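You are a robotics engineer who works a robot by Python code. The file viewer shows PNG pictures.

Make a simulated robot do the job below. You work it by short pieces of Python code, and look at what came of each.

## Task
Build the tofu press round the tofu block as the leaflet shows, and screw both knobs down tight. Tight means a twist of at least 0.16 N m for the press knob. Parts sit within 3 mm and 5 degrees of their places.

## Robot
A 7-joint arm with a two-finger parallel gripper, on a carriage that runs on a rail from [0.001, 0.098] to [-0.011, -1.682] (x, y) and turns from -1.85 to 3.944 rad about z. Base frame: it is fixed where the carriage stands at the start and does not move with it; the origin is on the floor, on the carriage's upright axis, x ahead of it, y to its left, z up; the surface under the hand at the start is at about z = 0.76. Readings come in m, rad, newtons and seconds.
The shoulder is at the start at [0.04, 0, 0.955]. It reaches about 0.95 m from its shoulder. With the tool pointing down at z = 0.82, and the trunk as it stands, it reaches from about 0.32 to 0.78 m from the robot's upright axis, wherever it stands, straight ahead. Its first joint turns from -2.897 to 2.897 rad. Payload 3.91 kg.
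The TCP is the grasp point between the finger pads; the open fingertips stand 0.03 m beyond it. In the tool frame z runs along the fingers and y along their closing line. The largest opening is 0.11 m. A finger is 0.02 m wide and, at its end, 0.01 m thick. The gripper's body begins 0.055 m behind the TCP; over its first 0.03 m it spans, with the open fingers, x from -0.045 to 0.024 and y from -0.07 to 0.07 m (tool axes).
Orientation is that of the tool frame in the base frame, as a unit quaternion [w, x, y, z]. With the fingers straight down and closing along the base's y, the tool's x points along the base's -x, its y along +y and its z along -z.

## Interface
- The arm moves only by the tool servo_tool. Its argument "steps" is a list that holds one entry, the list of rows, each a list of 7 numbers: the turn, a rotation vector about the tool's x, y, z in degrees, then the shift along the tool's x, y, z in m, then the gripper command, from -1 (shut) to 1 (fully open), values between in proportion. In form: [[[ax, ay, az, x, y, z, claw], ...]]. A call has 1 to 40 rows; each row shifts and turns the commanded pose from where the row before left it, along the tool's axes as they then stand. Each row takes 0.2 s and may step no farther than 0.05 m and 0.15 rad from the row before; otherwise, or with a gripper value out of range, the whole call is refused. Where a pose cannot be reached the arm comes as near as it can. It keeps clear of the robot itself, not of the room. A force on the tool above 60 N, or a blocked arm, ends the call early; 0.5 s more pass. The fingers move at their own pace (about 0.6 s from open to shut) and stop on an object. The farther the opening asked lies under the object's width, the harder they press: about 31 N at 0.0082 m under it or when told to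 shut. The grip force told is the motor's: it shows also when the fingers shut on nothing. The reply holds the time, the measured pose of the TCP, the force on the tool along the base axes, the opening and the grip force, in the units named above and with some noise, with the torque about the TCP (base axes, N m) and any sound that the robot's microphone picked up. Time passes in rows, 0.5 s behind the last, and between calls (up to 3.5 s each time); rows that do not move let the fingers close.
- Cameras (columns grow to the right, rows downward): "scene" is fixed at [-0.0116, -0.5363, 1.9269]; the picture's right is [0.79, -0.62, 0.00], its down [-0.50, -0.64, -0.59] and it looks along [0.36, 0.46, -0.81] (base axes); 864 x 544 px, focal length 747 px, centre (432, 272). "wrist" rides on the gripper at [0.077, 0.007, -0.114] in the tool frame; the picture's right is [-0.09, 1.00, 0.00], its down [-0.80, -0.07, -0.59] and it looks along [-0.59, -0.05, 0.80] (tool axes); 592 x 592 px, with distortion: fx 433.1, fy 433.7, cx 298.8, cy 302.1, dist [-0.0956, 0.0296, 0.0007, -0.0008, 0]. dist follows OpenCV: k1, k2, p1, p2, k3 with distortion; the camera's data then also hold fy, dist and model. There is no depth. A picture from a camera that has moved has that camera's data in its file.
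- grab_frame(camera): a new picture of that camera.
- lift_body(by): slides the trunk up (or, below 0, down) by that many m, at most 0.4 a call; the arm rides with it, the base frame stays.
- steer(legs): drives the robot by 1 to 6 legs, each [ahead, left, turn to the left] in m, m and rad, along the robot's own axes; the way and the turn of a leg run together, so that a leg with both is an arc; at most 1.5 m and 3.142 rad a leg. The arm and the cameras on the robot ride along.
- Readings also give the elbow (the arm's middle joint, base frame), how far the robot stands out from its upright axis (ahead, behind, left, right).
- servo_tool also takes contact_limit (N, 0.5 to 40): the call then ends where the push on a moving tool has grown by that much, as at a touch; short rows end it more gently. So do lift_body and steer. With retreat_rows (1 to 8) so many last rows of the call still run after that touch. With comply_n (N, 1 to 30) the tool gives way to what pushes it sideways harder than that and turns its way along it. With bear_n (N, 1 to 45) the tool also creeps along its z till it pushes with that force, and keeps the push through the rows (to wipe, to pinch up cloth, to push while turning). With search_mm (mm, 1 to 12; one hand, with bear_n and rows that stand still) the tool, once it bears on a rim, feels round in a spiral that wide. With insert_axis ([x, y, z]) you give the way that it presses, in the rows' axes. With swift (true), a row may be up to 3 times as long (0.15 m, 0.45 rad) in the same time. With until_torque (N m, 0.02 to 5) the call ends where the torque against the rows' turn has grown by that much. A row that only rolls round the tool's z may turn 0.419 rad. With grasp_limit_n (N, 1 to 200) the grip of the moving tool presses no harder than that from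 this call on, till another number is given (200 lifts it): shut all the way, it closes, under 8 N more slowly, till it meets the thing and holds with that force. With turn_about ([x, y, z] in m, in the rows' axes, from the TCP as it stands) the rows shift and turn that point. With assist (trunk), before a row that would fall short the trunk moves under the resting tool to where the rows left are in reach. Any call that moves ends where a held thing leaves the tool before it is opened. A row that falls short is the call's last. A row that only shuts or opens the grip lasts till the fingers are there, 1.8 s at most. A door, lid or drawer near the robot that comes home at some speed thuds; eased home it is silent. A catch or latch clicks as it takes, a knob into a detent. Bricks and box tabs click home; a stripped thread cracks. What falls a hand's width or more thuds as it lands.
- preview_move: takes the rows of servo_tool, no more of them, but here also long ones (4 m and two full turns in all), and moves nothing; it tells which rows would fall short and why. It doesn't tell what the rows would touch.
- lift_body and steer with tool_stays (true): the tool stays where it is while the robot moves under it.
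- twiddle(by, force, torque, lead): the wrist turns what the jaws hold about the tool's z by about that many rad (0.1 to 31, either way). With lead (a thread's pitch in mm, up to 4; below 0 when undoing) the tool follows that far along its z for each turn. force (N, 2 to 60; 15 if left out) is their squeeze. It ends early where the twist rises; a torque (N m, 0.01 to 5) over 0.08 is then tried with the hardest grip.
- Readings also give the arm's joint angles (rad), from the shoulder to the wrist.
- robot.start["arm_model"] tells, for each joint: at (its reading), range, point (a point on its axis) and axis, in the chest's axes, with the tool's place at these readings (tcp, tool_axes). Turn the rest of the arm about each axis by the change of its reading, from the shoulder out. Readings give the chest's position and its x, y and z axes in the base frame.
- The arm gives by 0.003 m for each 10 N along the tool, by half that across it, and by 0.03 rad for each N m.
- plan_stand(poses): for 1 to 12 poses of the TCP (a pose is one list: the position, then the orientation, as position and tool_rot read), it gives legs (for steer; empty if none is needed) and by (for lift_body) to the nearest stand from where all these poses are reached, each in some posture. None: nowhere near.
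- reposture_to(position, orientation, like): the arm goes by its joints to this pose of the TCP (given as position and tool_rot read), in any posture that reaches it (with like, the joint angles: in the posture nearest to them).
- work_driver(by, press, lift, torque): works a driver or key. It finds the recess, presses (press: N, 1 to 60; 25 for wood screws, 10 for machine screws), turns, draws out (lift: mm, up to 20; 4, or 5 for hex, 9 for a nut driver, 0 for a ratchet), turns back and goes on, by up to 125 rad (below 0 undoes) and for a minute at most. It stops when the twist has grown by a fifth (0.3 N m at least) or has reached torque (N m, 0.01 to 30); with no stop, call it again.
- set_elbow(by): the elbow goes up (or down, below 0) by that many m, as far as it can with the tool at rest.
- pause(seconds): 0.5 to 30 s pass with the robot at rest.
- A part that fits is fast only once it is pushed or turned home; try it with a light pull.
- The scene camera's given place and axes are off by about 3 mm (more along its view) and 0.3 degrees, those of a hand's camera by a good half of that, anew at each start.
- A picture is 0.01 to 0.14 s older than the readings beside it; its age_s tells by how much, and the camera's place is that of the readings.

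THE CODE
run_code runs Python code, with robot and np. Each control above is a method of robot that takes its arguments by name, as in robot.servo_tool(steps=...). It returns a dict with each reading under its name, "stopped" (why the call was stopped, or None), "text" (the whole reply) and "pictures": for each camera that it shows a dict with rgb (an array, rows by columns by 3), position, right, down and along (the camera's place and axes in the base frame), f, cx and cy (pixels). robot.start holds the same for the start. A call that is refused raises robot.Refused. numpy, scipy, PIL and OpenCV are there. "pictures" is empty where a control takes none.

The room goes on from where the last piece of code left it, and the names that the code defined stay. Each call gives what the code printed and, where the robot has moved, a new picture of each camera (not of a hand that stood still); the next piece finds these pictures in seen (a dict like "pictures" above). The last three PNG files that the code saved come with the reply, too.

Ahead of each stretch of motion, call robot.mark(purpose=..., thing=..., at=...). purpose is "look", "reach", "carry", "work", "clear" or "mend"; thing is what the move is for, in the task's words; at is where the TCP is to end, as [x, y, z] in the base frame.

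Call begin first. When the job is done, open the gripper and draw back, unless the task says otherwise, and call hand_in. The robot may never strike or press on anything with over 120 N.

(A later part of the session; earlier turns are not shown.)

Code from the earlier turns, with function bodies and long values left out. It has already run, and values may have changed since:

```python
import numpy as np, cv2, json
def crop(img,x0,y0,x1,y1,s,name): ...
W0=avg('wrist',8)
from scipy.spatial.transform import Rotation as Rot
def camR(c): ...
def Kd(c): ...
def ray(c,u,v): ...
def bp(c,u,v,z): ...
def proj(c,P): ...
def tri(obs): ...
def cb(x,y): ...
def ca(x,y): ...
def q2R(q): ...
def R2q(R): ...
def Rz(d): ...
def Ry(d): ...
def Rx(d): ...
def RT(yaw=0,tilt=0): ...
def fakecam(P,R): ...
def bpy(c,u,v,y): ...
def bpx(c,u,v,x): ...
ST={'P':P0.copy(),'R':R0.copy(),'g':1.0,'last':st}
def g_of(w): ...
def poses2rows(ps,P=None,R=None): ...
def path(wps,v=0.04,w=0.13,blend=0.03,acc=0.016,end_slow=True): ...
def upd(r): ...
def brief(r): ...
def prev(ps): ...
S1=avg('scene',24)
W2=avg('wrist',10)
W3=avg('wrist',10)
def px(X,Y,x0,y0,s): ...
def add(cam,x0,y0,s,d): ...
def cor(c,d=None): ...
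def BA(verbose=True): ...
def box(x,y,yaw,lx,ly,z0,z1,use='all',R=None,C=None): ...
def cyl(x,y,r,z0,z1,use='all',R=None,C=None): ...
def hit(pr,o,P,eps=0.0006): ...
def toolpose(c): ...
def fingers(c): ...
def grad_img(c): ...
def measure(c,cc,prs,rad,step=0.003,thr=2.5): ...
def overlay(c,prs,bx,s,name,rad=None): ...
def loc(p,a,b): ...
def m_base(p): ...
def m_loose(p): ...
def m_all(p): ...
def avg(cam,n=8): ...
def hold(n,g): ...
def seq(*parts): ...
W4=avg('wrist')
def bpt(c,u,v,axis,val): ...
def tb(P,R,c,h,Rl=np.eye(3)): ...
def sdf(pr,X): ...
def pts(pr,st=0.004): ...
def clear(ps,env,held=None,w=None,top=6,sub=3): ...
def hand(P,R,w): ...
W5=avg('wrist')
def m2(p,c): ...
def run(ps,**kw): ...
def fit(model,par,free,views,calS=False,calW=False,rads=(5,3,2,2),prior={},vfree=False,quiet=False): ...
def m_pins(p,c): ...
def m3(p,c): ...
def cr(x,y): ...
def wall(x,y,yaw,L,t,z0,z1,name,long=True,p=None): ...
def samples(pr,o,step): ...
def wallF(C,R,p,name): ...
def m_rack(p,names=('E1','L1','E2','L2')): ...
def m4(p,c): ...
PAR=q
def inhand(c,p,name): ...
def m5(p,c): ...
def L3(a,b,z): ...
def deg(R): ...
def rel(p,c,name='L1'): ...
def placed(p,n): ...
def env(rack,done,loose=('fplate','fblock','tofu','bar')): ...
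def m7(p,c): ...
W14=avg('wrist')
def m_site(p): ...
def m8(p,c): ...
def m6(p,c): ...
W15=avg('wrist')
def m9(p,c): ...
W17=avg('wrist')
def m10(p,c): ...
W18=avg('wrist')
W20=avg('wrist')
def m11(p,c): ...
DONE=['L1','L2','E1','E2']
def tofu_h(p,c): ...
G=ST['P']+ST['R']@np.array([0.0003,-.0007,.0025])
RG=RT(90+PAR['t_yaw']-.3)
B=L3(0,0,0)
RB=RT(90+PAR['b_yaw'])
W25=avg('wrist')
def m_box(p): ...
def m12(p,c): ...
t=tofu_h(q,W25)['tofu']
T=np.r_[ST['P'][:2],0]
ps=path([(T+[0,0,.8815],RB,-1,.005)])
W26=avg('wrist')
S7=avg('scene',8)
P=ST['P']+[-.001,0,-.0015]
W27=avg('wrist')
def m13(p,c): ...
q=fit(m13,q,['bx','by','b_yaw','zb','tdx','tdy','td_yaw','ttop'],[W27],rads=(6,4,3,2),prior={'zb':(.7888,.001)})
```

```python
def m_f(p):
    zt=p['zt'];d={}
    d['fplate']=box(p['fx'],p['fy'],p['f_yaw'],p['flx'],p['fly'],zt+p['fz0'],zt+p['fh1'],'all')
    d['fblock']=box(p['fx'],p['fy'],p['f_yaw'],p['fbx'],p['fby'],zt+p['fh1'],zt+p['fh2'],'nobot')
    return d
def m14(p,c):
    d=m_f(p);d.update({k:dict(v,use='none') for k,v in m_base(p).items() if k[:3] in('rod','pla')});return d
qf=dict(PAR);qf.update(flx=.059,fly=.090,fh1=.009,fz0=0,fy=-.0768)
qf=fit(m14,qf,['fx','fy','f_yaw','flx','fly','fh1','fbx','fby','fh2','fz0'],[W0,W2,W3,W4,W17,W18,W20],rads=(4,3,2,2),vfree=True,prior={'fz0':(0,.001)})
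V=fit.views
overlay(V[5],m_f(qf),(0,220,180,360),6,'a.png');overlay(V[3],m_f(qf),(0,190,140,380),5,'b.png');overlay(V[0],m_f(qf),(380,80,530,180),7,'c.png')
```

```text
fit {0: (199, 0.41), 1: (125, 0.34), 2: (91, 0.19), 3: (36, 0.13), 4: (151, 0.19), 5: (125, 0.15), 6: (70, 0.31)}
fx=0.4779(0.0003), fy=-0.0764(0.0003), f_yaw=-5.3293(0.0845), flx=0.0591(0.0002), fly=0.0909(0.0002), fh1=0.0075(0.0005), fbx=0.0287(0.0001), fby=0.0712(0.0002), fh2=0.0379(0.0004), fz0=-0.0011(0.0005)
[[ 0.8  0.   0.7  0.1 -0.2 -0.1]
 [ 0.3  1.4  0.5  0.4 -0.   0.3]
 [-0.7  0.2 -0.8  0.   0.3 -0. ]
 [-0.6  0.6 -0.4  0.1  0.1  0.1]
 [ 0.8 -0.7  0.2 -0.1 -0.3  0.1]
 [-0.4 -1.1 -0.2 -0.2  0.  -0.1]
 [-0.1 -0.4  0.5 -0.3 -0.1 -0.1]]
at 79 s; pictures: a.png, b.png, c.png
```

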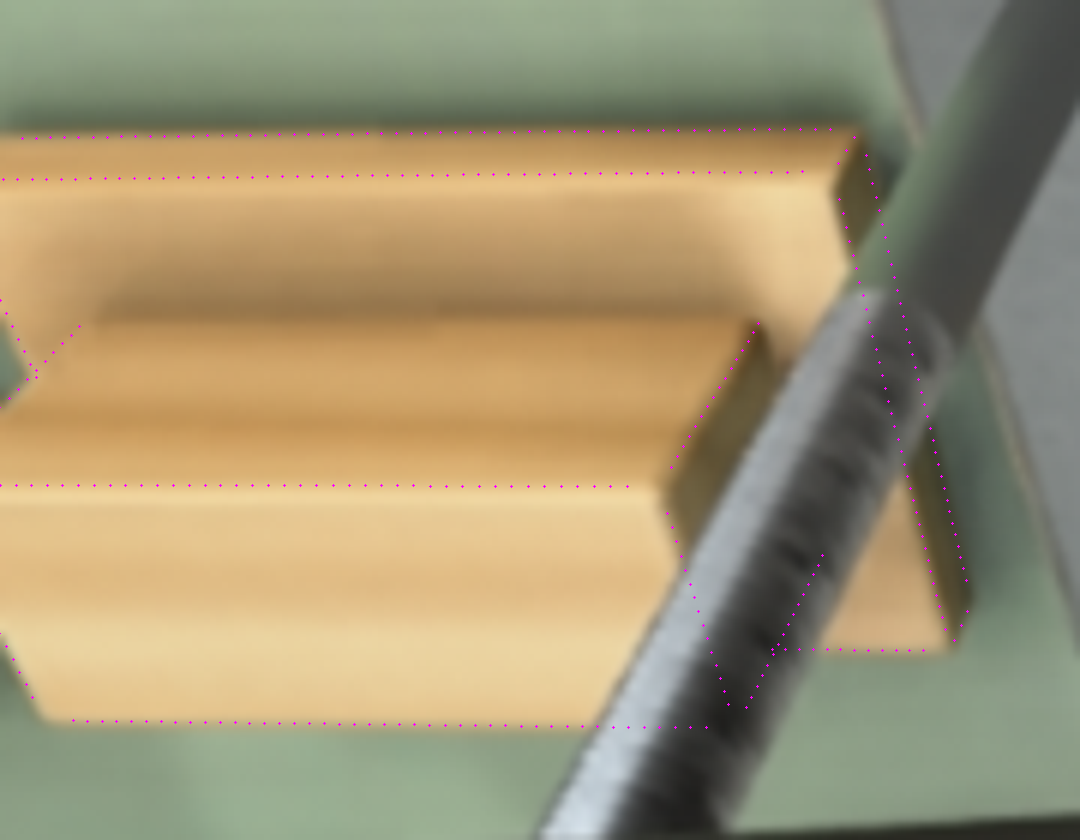

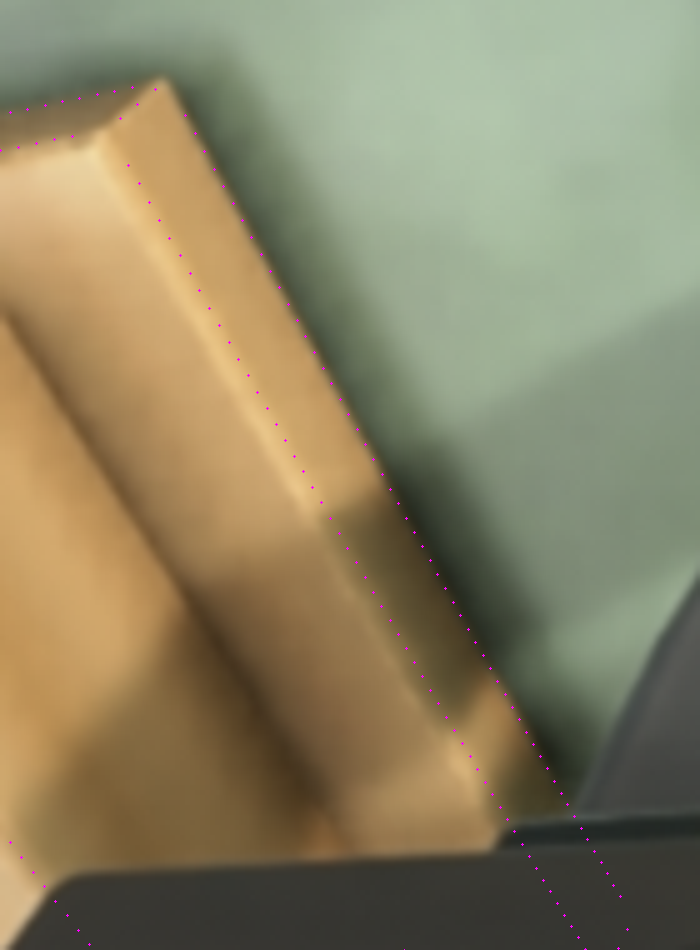

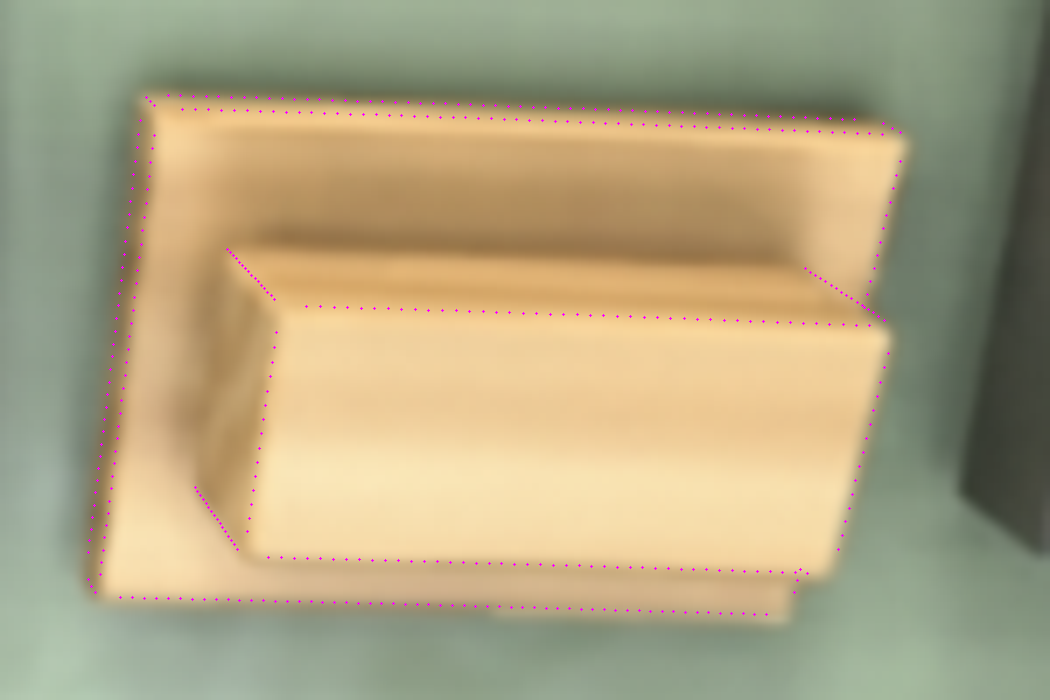

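```python
PAR.update(fx=.4776,fy=-.0768,f_yaw=-5.3,flx=.0593,fly=.091,fh1=.009,fbx=.0287,fby=.0712,fh2=.0395)
P=ST['P'].copy()
G=np.array([PAR['fx'],PAR['fy'],.8125]);RG=RT(90+PAR['f_yaw'])
ps=path([(P+[0,0,.035],None,g_of(.06),.025),((.485,.075,.925),RT(88),g_of(.05)),((.483,-.04,.91),RG,g_of(.05)),(G+[0,0,.045],RG,g_of(.05)),(G,RG,g_of(.045),.02)],blend=.03)
clear(ps,env((),DONE,('fplate','fblock','bar')),top=12)
robot.mark(purpose='reach',thing='pressing plate',at=G.tolist())
r=run(ps,grasp_limit_n=200)
W28=avg('wrist');print(toolpose(W28)[0],deg(toolpose(W28)[1]))
def frame_h(p,c):
    P,R=toolpose(c);Rw=R@np.array([[0,-1,0],[-1,0,0],[0,0,-1.]]).T@Rz(p['h_yaw'])@Ry(p['hr_a'])@Rx(p['hp_a'])
    return P+R@np.array([p['hx'],p['hy'],p['hz']]),Rw
def fol_h(p,c):
    C,Rw=frame_h(p,c);hb=p['fh2']-p['fh1']
    return {'fblock':dict(t='b',C=C-Rw[:,2]*hb/2,R=Rw,h=np.array([p['fbx'],p['fby'],hb])/2,use='nobot'),'fplate':dict(t='b',C=C-Rw[:,2]*(hb+.0045),R=Rw,h=np.array([p['flx'],p['fly'],.009])/2,use='all')}
q=dict(PAR);q.update(hx=0,hy=0,hz=.0125,h_yaw=0,hr_a=0,hp_a=0)
q=fit(fol_h,q,['hx','hy','hz','h_yaw','flx','fly','fh1'],[W28],rads=(7,4,3,2),prior={'fh1':(.009,.001)})
overlay(W28,fol_h(q,W28),(100,50,500,380),3,'a.png')
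```

```text
n 12 clear: [(('tip1', 'L1m'), np.float64(4.7), 0), (('tip-1', 'L2m'), np.float64(4.7), 0), (('tip1', 'fblock'), np.float64(8.1), 11), (('tip-1', 'fblock'), np.float64(8.2), 11), (('fin-1', 'fblock'), np.float64(11.9), 11), (('fin1', 'fblock'), np.float64(11.9), 11), (('tip-1', 'fplate'), np.float64(12.2), 11), (('tip1', 'fplate'), np.float64(12.2), 11), (('fin1', 'rod-1'), np.float64(21.1), 5), (('tip1', 'rod-1'), np.float64(26.1), 5), (('body', 'rod-1'), np.float64(27.1), 8), (('fin-1', 'L2m'), np.float64(31.7), 0)]
t 81.3 pos [0.4791, -0.0771, 0.8132] rot [ 0.   -0.13 84.73] F [0.1, -0.4, 0.4] T [0.03, -0.01, 0.02] w 0.0458 gf 0.1 stop None
    joint angles: [0.197, 0.445, 0.03, 2.047, -0.023, 0.648, -1.63]
    joints allow a turn about the tool's z of: [5.585, -2.269]
[ 0.4806 -0.0772  0.814 ] [-0.05 -0.06 84.73]
fit {0: (114, 0.25)}
hx=0.0009(0.0002), hy=0.0003(0.0001), hz=0.0103(0.0004), h_yaw=0.0087(0.1085), flx=0.0585(0.0002), fly=0.0894(0.0003), fh1=0.0087(0.0004)
at 81 s; pictures: scene, wrist, a.png
```

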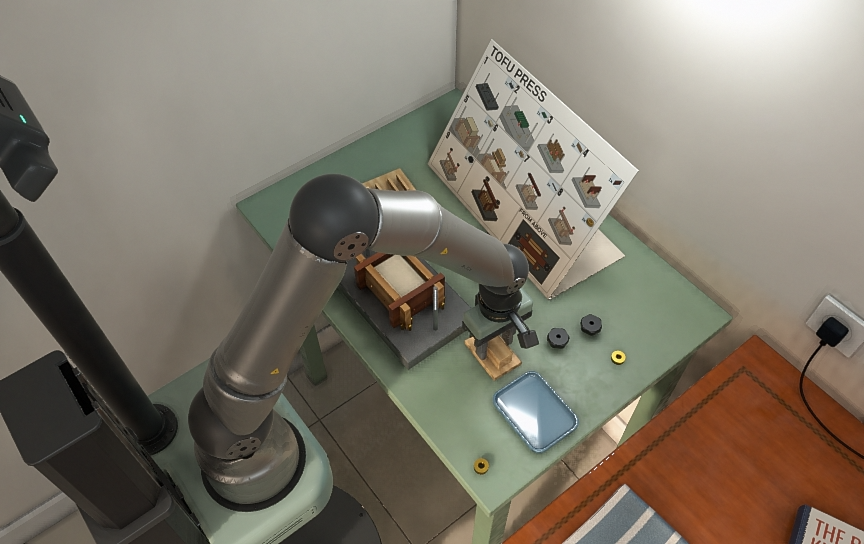

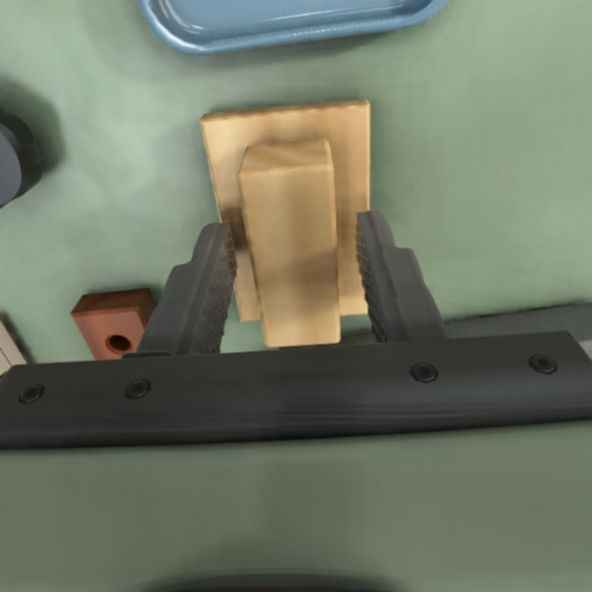

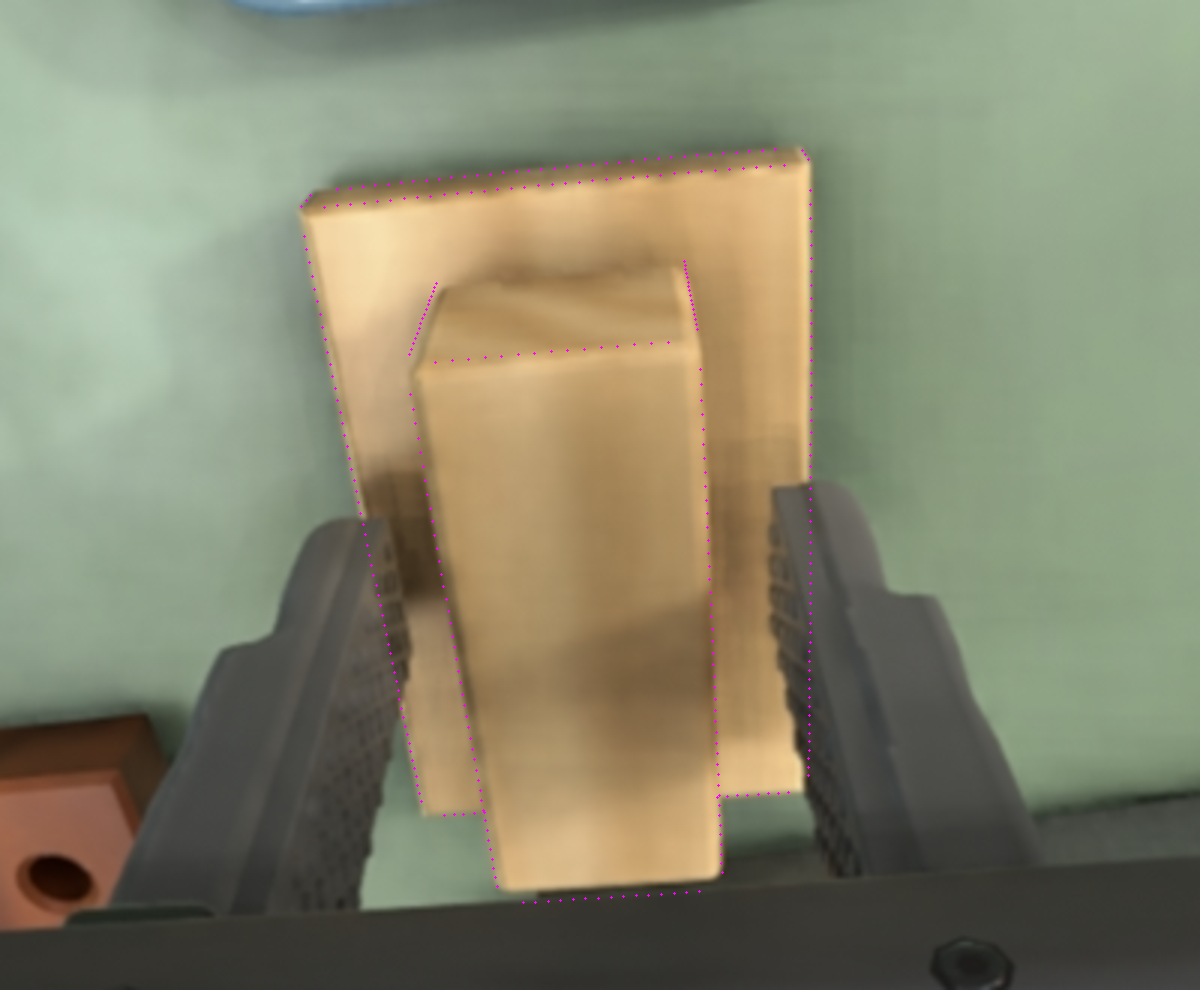

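```python
r=run([(G,RG,-1)])
assert 0.025<r['gripper_width']<0.032
T=B+[-.0012,.0005,0]
ps=path([(G+[0,0,.06],RG,-1,.03),((.482,-.01,.925),RT(87),-1),((.475,.10,.93),RB,-1),(T+[0.002,0,.925],RB,-1),(T+[0,0,.911],RB,-1,.012)],blend=.03)
clear(ps,env((),DONE,('bar',)),held=((0,0,.0325),(.046,.03,.02)),w=.029,top=14)
robot.mark(purpose='carry',thing='pressing plate',at=(T+[0,0,.89]).tolist())
```

```text
t 81.9 pos [0.4788, -0.077, 0.8134] rot [ 0.   -0.13 84.73] F [-0.3, 0.6, 0.4] T [0.0, -0.02, -0.01] w 0.0293 gf 31.5 stop None
    mean force: [-0.39, 0.15, 0.25]
    joint angles: [0.197, 0.445, 0.03, 2.049, -0.023, 0.646, -1.63]
    joints allow a turn about the tool's z of: [5.585, -2.269]
n 12 clear: [(('held', 'L1m'), np.float64(9.4), 11), (('held', 'E1t'), np.float64(9.4), 11), (('held', 'L2m'), np.float64(9.6), 11), (('held', 'E2t'), np.float64(9.6), 11), (('held', 'L1e1'), np.float64(16.7), 11), (('held', 'L2e1'), np.float64(16.7), 11), (('held', 'L1e-1'), np.float64(17.0), 11), (('held', 'L2e-1'), np.float64(17.2), 11), (('held', 'plate'), np.float64(18.1), 1), (('held', 'rod-1'), np.float64(23.5), 7), (('fin1', 'rod-1'), np.float64(28.1), 6), (('body', 'rod-1'), np.float64(29.5), 3), (('body2', 'rod-1'), np.float64(32.3), 1), (('tip1', 'L1m'), np.float64(32.3), 11)]
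at 82 s; pictures: scene, wrist
```

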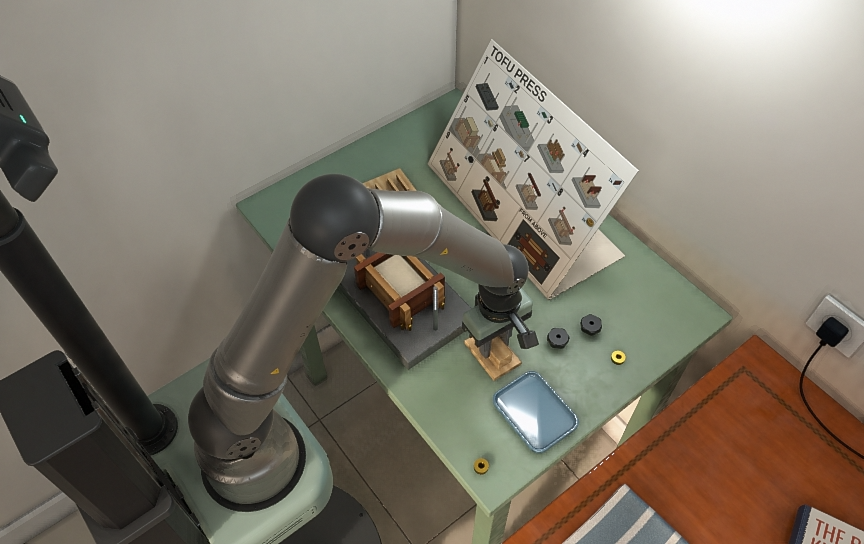

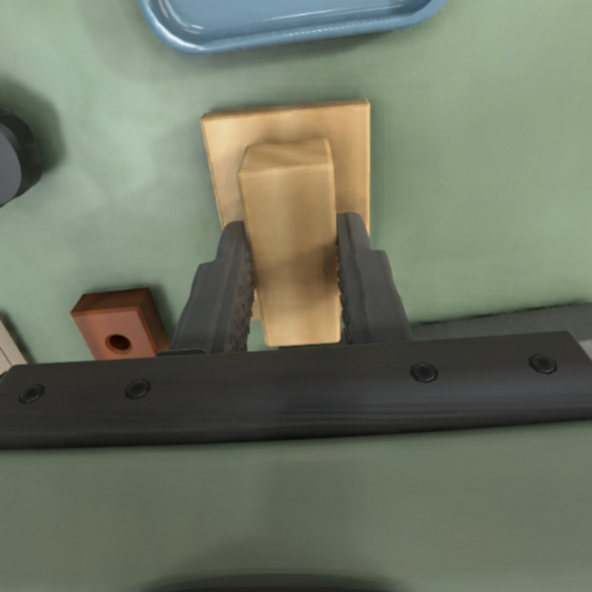

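```python
r=run(ps)
W29=avg('wrist');print(toolpose(W29)[0],deg(toolpose(W29)[1]))
def m15(p,c):
    d=m_box(p);d['grid']['use']='none';d.update(fol_h(p,c));return d
q.update(hz=.0118,hy=0,flx=.059,fly=.0905,E1dz=-.001,E2dz=-.001,dzw=.002,L1d_yaw=0,L2d_yaw=0,E1d_yaw=0,E2d_yaw=0)
q=fit(m15,q,['bx','by','b_yaw','zb','hx','hy','hz','h_yaw','L1dx','L2dx','E2dy','E1dy','E2dx','dzw','L1d_yaw','L2d_yaw','E2d_yaw'],[W29],rads=(5,4,3,2),prior={'zb':(.7888,.001),'E1dy':(.0003,.0005),'dzw':(.002,.001),'L1d_yaw':(0,.3),'L2d_yaw':(0,.3)})
t=fol_h(q,W29)['fplate'];print('plate rel',Rz(q['b_yaw']).T@(t['C']-[q['bx'],q['by'],q['zb']]),Rot.from_matrix(Rz(q['b_yaw']).T@t['R']).as_rotvec(degrees=True))
print('box middle',(q['L1dx']+q['L2dx'])/2,(q['E1dy']+q['E2dy'])/2,'inner width',2*q['wx']+q['L2dx']-q['L1dx']-q['wt'])
overlay(W29,m15(q,W29),(100,0,500,380),3.4,'a.png')
```

```text
t 84.8 pos [0.4202, 0.1199, 0.9115] rot [-0.13  0.13 89.35] F [0.1, -0.5, -0.1] T [0.01, -0.01, 0.0] w 0.0292 gf 31.3 stop None
    joint angles: [-0.12, 0.175, 0.204, 2.114, -0.051, 0.859, -1.206]
    joints allow a turn about the tool's z of: [4.363, -1.92]
[0.4184 0.1176 0.9118] [-0.14  0.2  89.41]
fit {0: (407, 0.36)}
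bx=0.4183(0.0002), by=0.1172(0.0001), b_yaw=-0.5427(0.1031), zb=0.7900(0.0006), hx=0.0003(0.0001), hy=0.0000(0.0001), hz=0.0115(0.0003), h_yaw=-0.2686(0.1275), L1dx=0.0010(0.0002), L2dx=-0.0001(0.0002), E2dy=-0.0001(0.0001), E1dy=0.0002(0.0004), E2dx=0.0004(0.0002), dzw=0.0023(0.0006), L1d_yaw=0.0673(0.1383), L2d_yaw=0.1625(0.1603), E2d_yaw=0.2074(0.1230)
plate rel [ 0.     -0.0001  0.0751] [-0.2143  0.0333 -0.3118]
box middle 0.00046132030383172587 4.5970470200168354e-05 inner width 0.06119368953820528
at 85 s; pictures: scene, wrist, a.png
```

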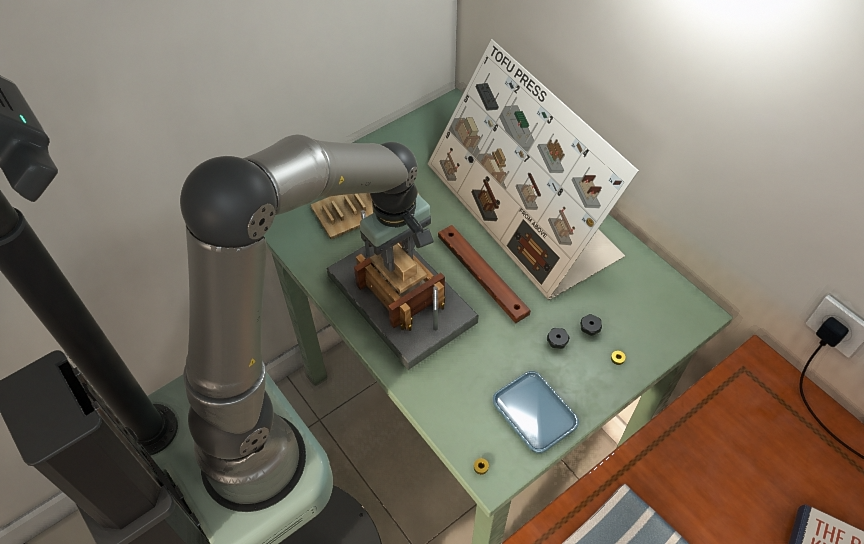

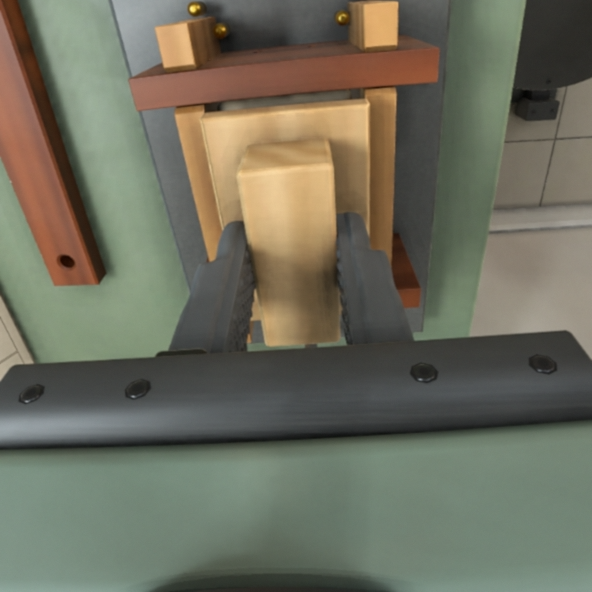

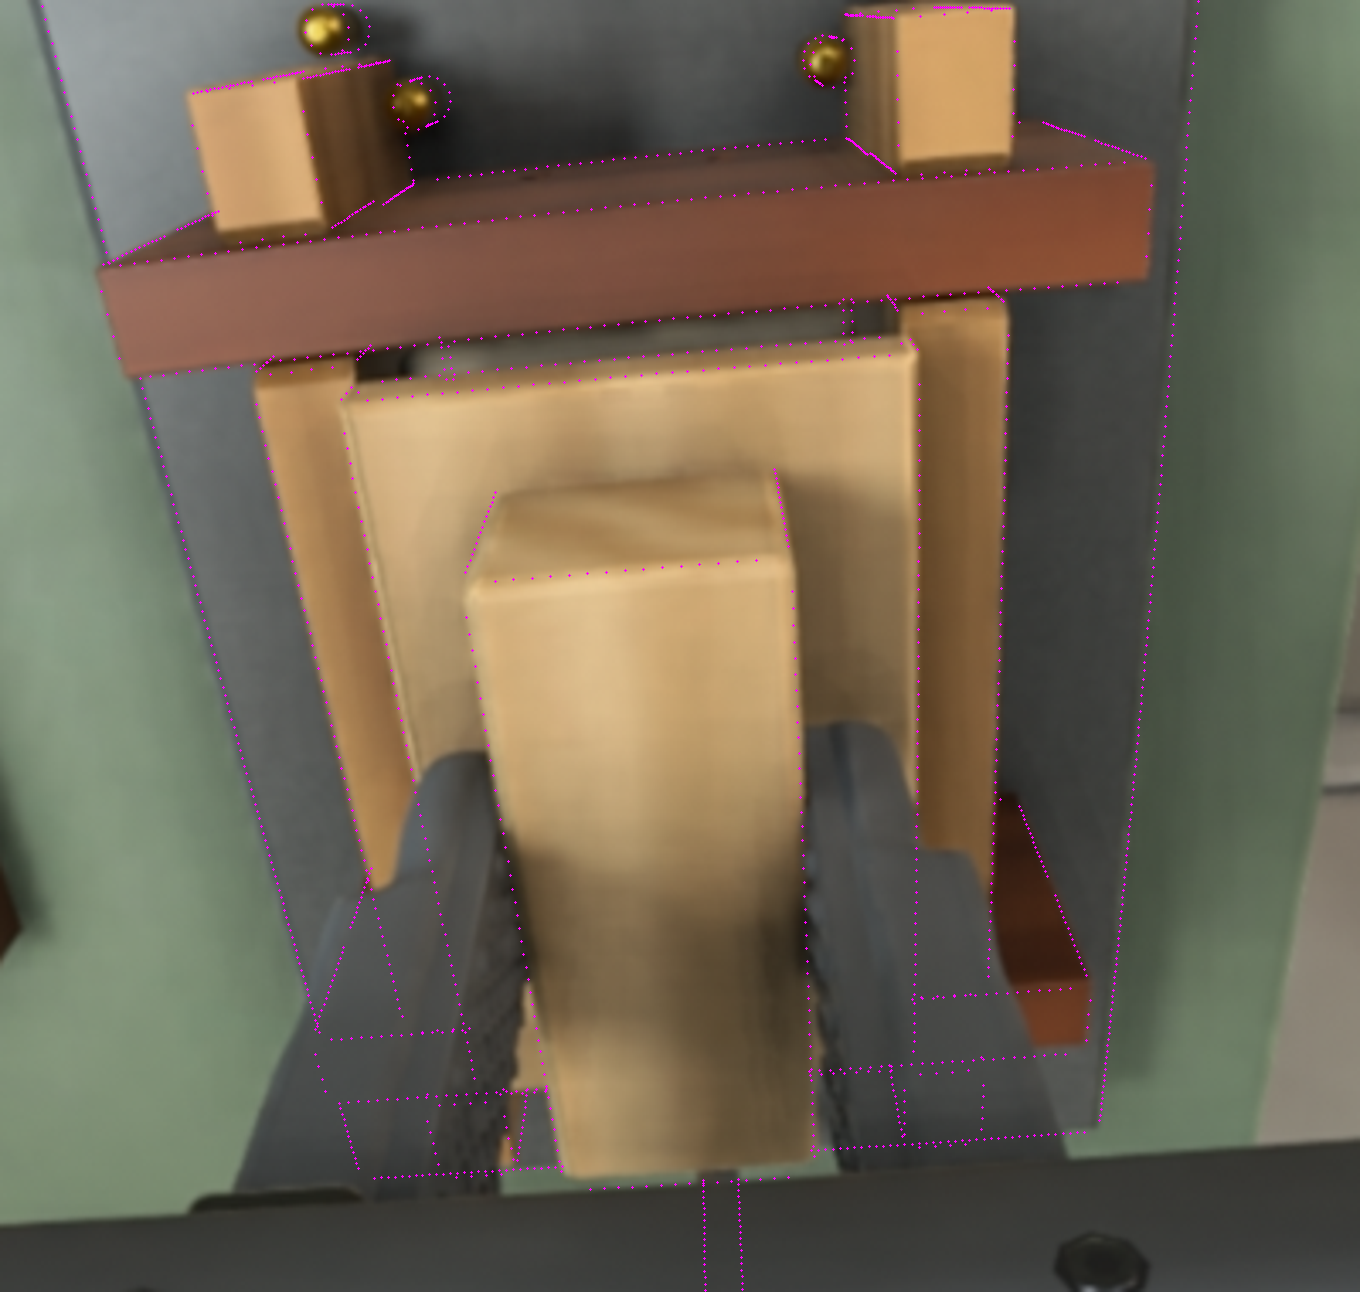

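```python
T=np.r_[ST['P'][:2],0];RB2=RT(90+PAR['b_yaw']+.3)
ps=path([(T+[0,0,.907],RB2,-1,.004),(T+[0,0,.882],RB2,-1,.0035)],blend=.002,end_slow=False)
r=run(ps,contact_limit=6)
print(ST['P'])
W30=avg('wrist');print(toolpose(W30)[0],deg(toolpose(W30)[1]))
crop(W30['rgb'],100,0,500,380,3.2,'a.png')
S7=avg('scene',8);crop(S7['rgb'],340,210,470,340,8,'b.png')
```

```text
t 86.7 pos [0.4212, 0.1197, 0.8953] rot [-0.13  0.   89.84] F [0.6, -0.1, 1.5] T [0.02, -0.01, -0.02] w 0.0292 gf 31.7 stop stopped in row 7: the force on the tool changed by as much as was asked; the commanded pose now lies on the row's line, as far along as the tool got
    joint angles: [-0.12, 0.201, 0.204, 2.133, -0.059, 0.81, -1.208]
    joints allow a turn about the tool's z of: [4.363, -1.92]
    stopped in row 7: the force on the tool changed by as much as was asked; the commanded pose now lies on the row's line, as far along as the tool got
[0.4189 0.1191 0.8953]
[0.42   0.1191 0.8952] [-0.05 -0.   89.93]
at 87 s; pictures: scene, wrist, a.png, b.png
```

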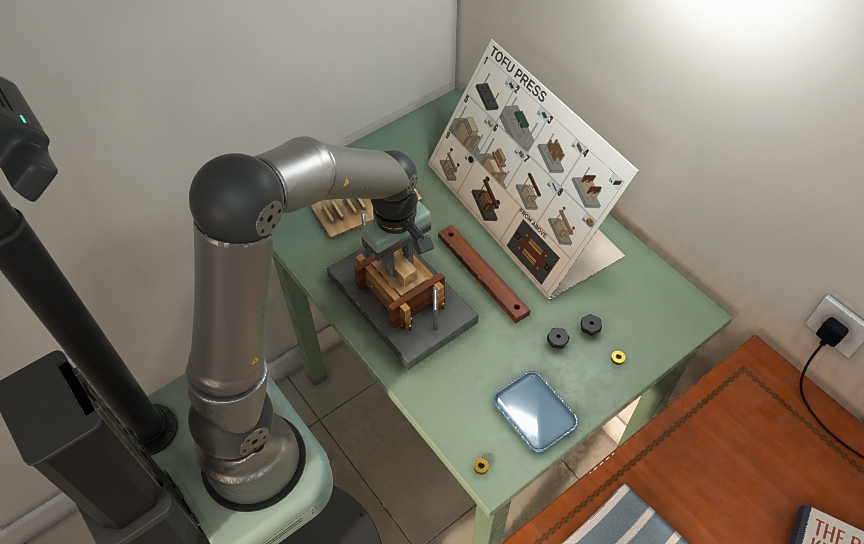

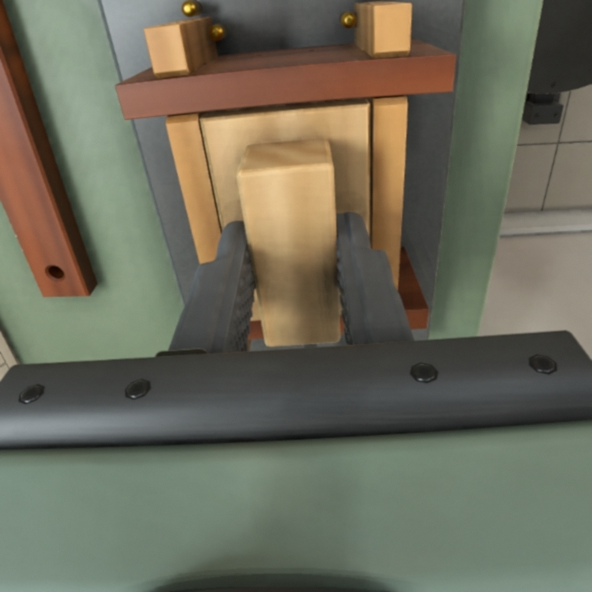

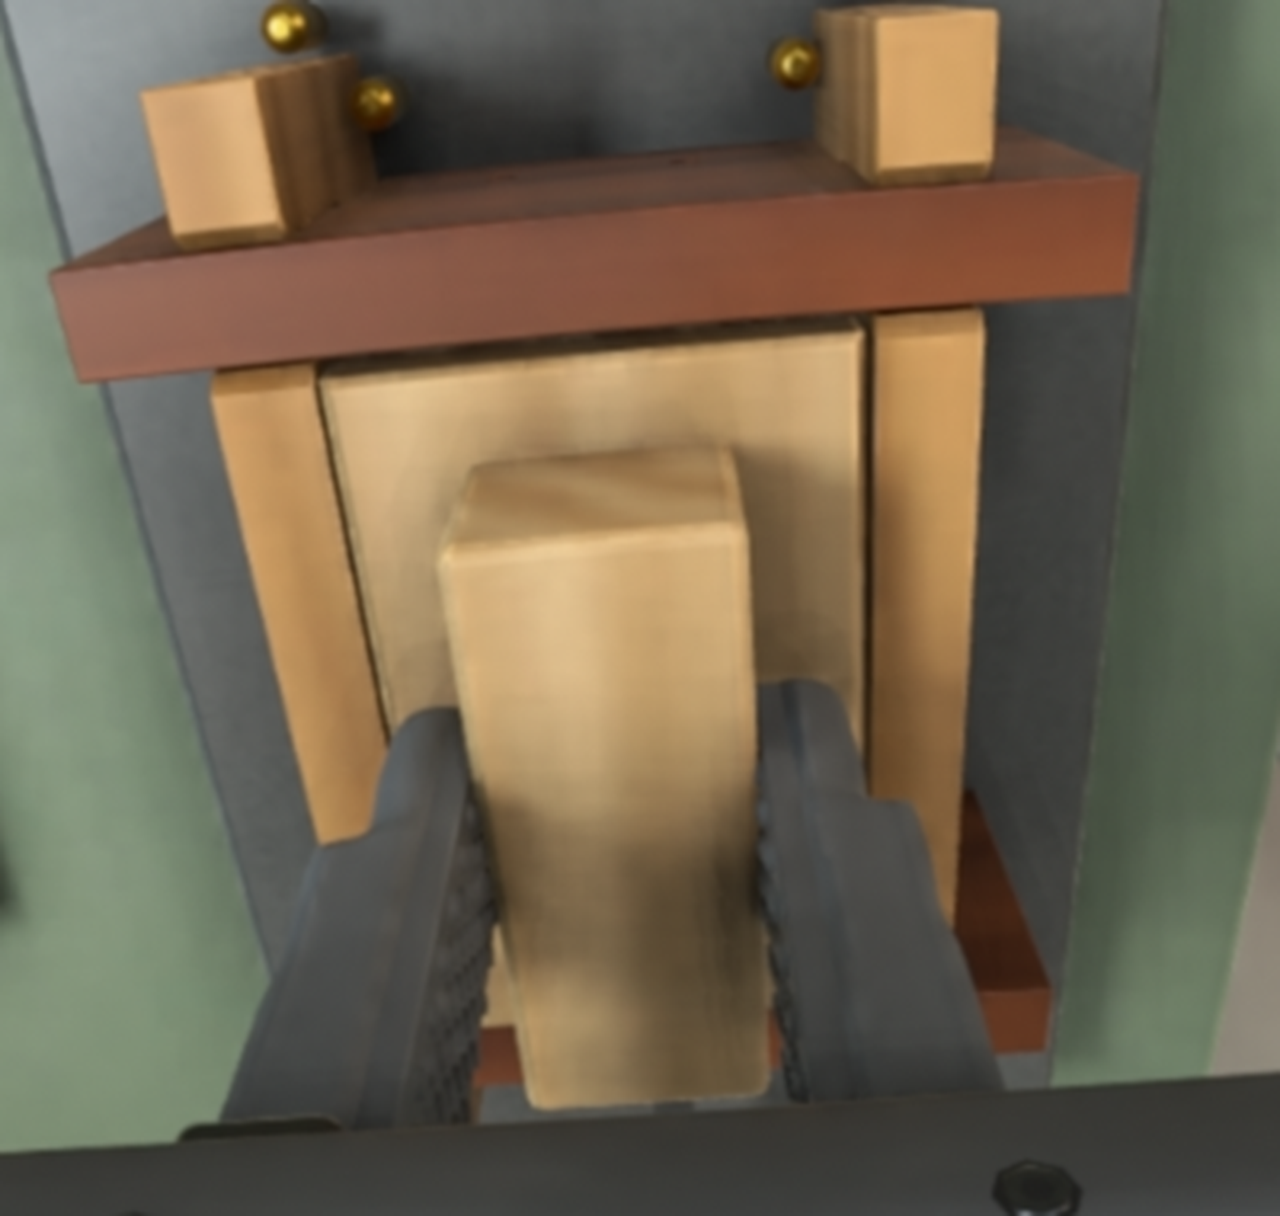

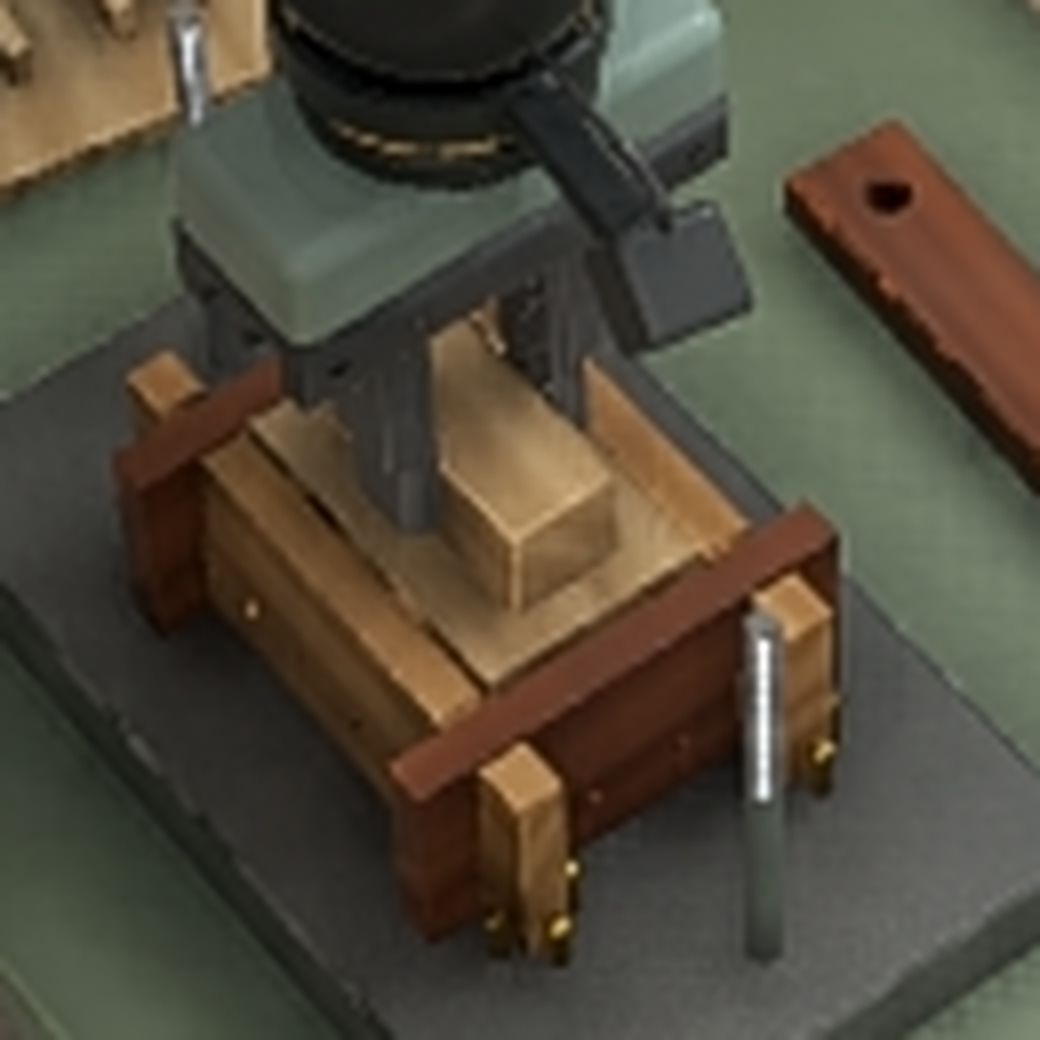

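```python
def bar_prs(C,R,p):
    """C: middle of the bar's top face"""
    d={'bar':dict(t='b',C=C-R[:,2]*p['rh']/2,R=R,h=np.array([p['rlx'],p['rly'],p['rh']])/2,use='sil')}
    for s in(-1,1): d['hole%d'%s]=dict(t='c',C=C+R[:,1]*s*p['holey']-R[:,2]*.0012,R=R,h=np.array([p['holer'],p['holer'],5e-5]),use='top',ghost=1,noocc=1)
    return d
_measure=measure
def measure(c,cc,prs,rad,step=0.003,thr=2.5):
    no={k:v for k,v in prs.items() if v.get('noocc')}
    out=_measure(c,cc,{k:v for k,v in prs.items() if k not in no},rad,step,thr)
    if no: out.update(_measure(c,cc,no,rad,0.001,thr))
    return out
def m_bar(p): return bar_prs(np.array([p['rx'],p['ry'],p['zt']+p['rh']]),Rz(p['r_yaw']),p)
qb=dict(PAR);qb['holey']=.1042
qb=fit(lambda p:m_bar(p),qb,['rx','ry','r_yaw','rlx','rly','rh','holey','holer','zt'],[S1,W2,W5,W14,W15,W25,W27,W28,W30],rads=(4,3,2),vfree=True)
V=fit.views
def ov2(c,prs,*a): overlay(c,{k:dict(v,ghost=1) for k,v in prs.items()},*a)
ov2(V[7],m_bar(qb),(60,270,190,370),8,'a.png');ov2(V[4],m_bar(qb),(30,220,160,350),7,'b.png')
```

```text
fit {0: (182, 0.12), 1: (167, 0.1), 2: (70, 0.17), 3: (132, 0.09), 4: (122, 0.11), 5: (124, 0.09), 6: (101, 0.12), 7: (5, 0.06), 8: (113, 0.12)}
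rx=0.5768(0.0004), ry=0.0683(0.0004), r_yaw=-3.4249(0.0341), rlx=0.0321(0.0002), rly=0.2462(0.0004), rh=0.0172(0.0002), holey=0.1044(0.0002), holer=0.0048(0.0000), zt=0.7593(0.0008)
[[-0.   0.  -0.   0.  -0.   0. ]
 [ 0.4  0.6  0.1  0.6 -0.2 -0.5]
 [-0.   0.5  0.6  0.3 -0.2  0. ]
 [ 0.3 -0.1 -0.3 -0.1 -0.   0.1]
 [-0.5  0.   0.1  0.   0.   0. ]
 [-0.6 -0.1 -0.7 -0.2  0.4  0.3]
 [-1.1 -0.1 -0.6 -0.2  0.4  0.2]
 [ 0.1  0.   0.1  0.  -0.  -0. ]
 [-0.4 -0.6 -0.1 -0.   0.1 -0.4]]
at 87 s; pictures: a.png, b.png
```

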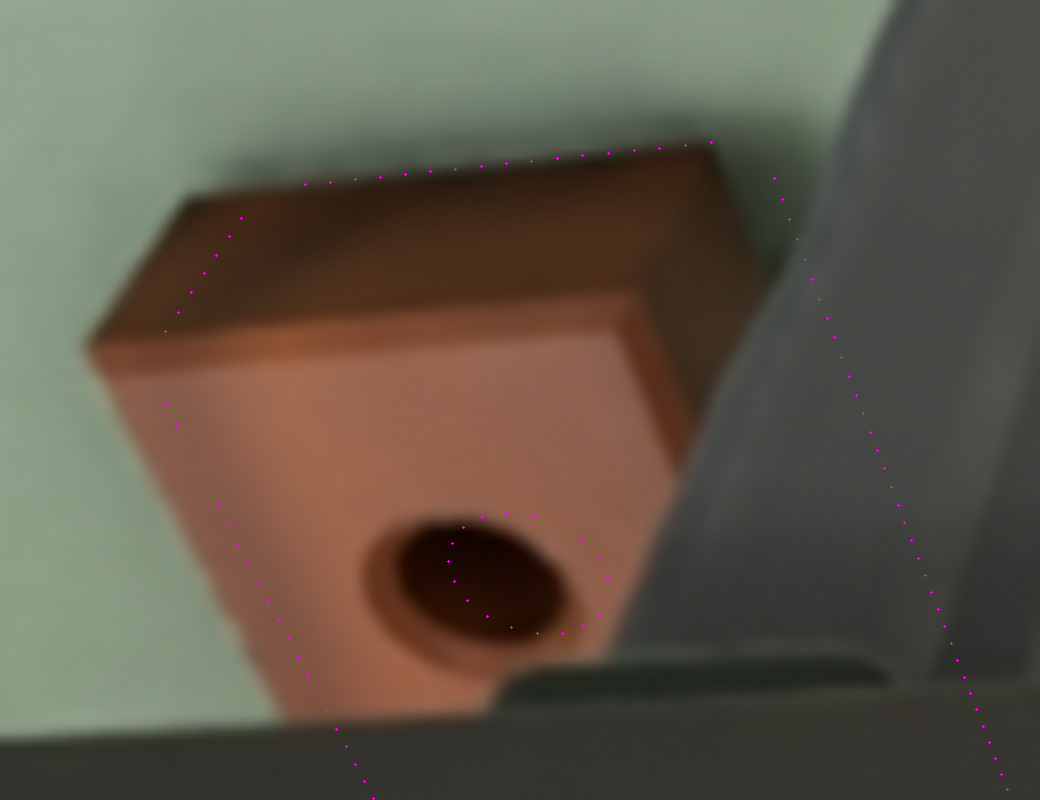

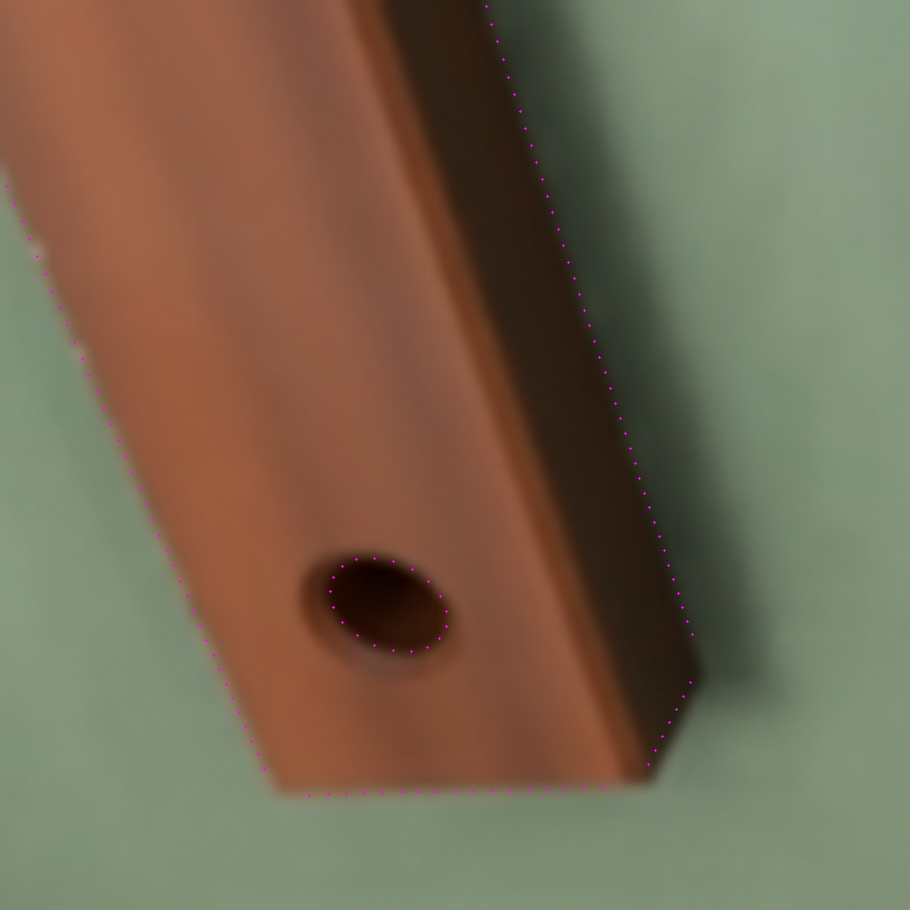

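```python
PAR.update(rx=.5768,ry=.0683,r_yaw=-3.42,rlx=.0335,rly=.247,rh=.0165,holey=.1044,holer=.0048)
def env2(extra=()):
    E=env((),DONE,extra);E['fblock']=box(PAR['bx'],PAR['by'],PAR['b_yaw'],.029,.071,.852,.884);return E
P=ST['P'].copy();go=g_of(.045)
G=np.array([PAR['rx'],PAR['ry'],.7958])+Rz(PAR['r_yaw'])@np.array([0,-.034,0])+[-.0005,0,0];RG=RT(90+PAR['r_yaw'])
ps=seq(lambda:[(P,ST['R'],go)],lambda:path([(P+[0,0,.05],None,go,.03),((.52,.085,.935),RT(88),g_of(.055)),(G+[-.002,0,.085],RG,g_of(.056)),(G+[0,0,.035],RG,g_of(.054)),(G,RG,g_of(.05),.02)],blend=.03))
clear(ps,env2(('bar',)),top=10)
robot.mark(purpose='clear',thing='pressing plate',at=P.tolist())
r=run(ps[:1])
robot.mark(purpose='reach',thing='cross bar',at=G.tolist())
r=run(ps[1:])
W31=avg('wrist');print(toolpose(W31)[0],deg(toolpose(W31)[1]))
def bar_h(p,c):
    C,Rw=frame_h(p,c);return bar_prs(C,Rw,p)
q=dict(PAR);q.update(hx=-.034,hy=0,hz=.018,h_yaw=0,hr_a=0,hp_a=0)
ov2(W31,bar_h(q,W31),(100,0,500,380),3,'a.png')
S8=avg('scene',12);crop(S8['rgb'],340,210,470,340,8,'b.png')
```

```text
n 13 clear: [(('tip-1', 'fblock'), np.float64(-8.3), 0), (('tip1', 'fblock'), np.float64(-5.9), 0), (('tip-1', 'bar'), np.float64(7.8), 12), (('fin-1', 'fblock'), np.float64(8.3), 0), (('fin1', 'fblock'), np.float64(8.3), 0), (('tip1', 'bar'), np.float64(8.7), 12), (('tip-1', 'L2m'), np.float64(16.2), 0), (('tip1', 'L1m'), np.float64(16.2), 0), (('fin-1', 'bar'), np.float64(16.9), 12), (('fin1', 'bar'), np.float64(17.4), 12)]
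t 87.3 pos [0.4211, 0.1196, 0.8953] rot [-0.25 -0.13 89.84] F [0.2, -1.0, -0.4] T [-0.02, -0.01, 0.03] w 0.0452 gf 0.0 stop None
    mean force: [-0.08, -0.33, 0.37]
    joint angles: [-0.12, 0.201, 0.204, 2.133, -0.059, 0.81, -1.208]
    joints allow a turn about the tool's z of: [4.363, -1.92]
t 90.3 pos [0.5767, 0.0337, 0.7952] rot [ 0.   -0.13 86.92] F [-0.2, 1.2, 0.6] T [0.02, 0.01, 0.04] w 0.05 gf 0.1 stop None
    joint angles: [0.026, 0.654, 0.12, 1.728, -0.101, 0.766, -1.374]
    joints allow a turn about the tool's z of: [5.236, -2.269]
[0.5741 0.0339 0.7978] [ 0.26  0.02 86.91]
at 90 s; pictures: scene, wrist, a.png, b.png
```

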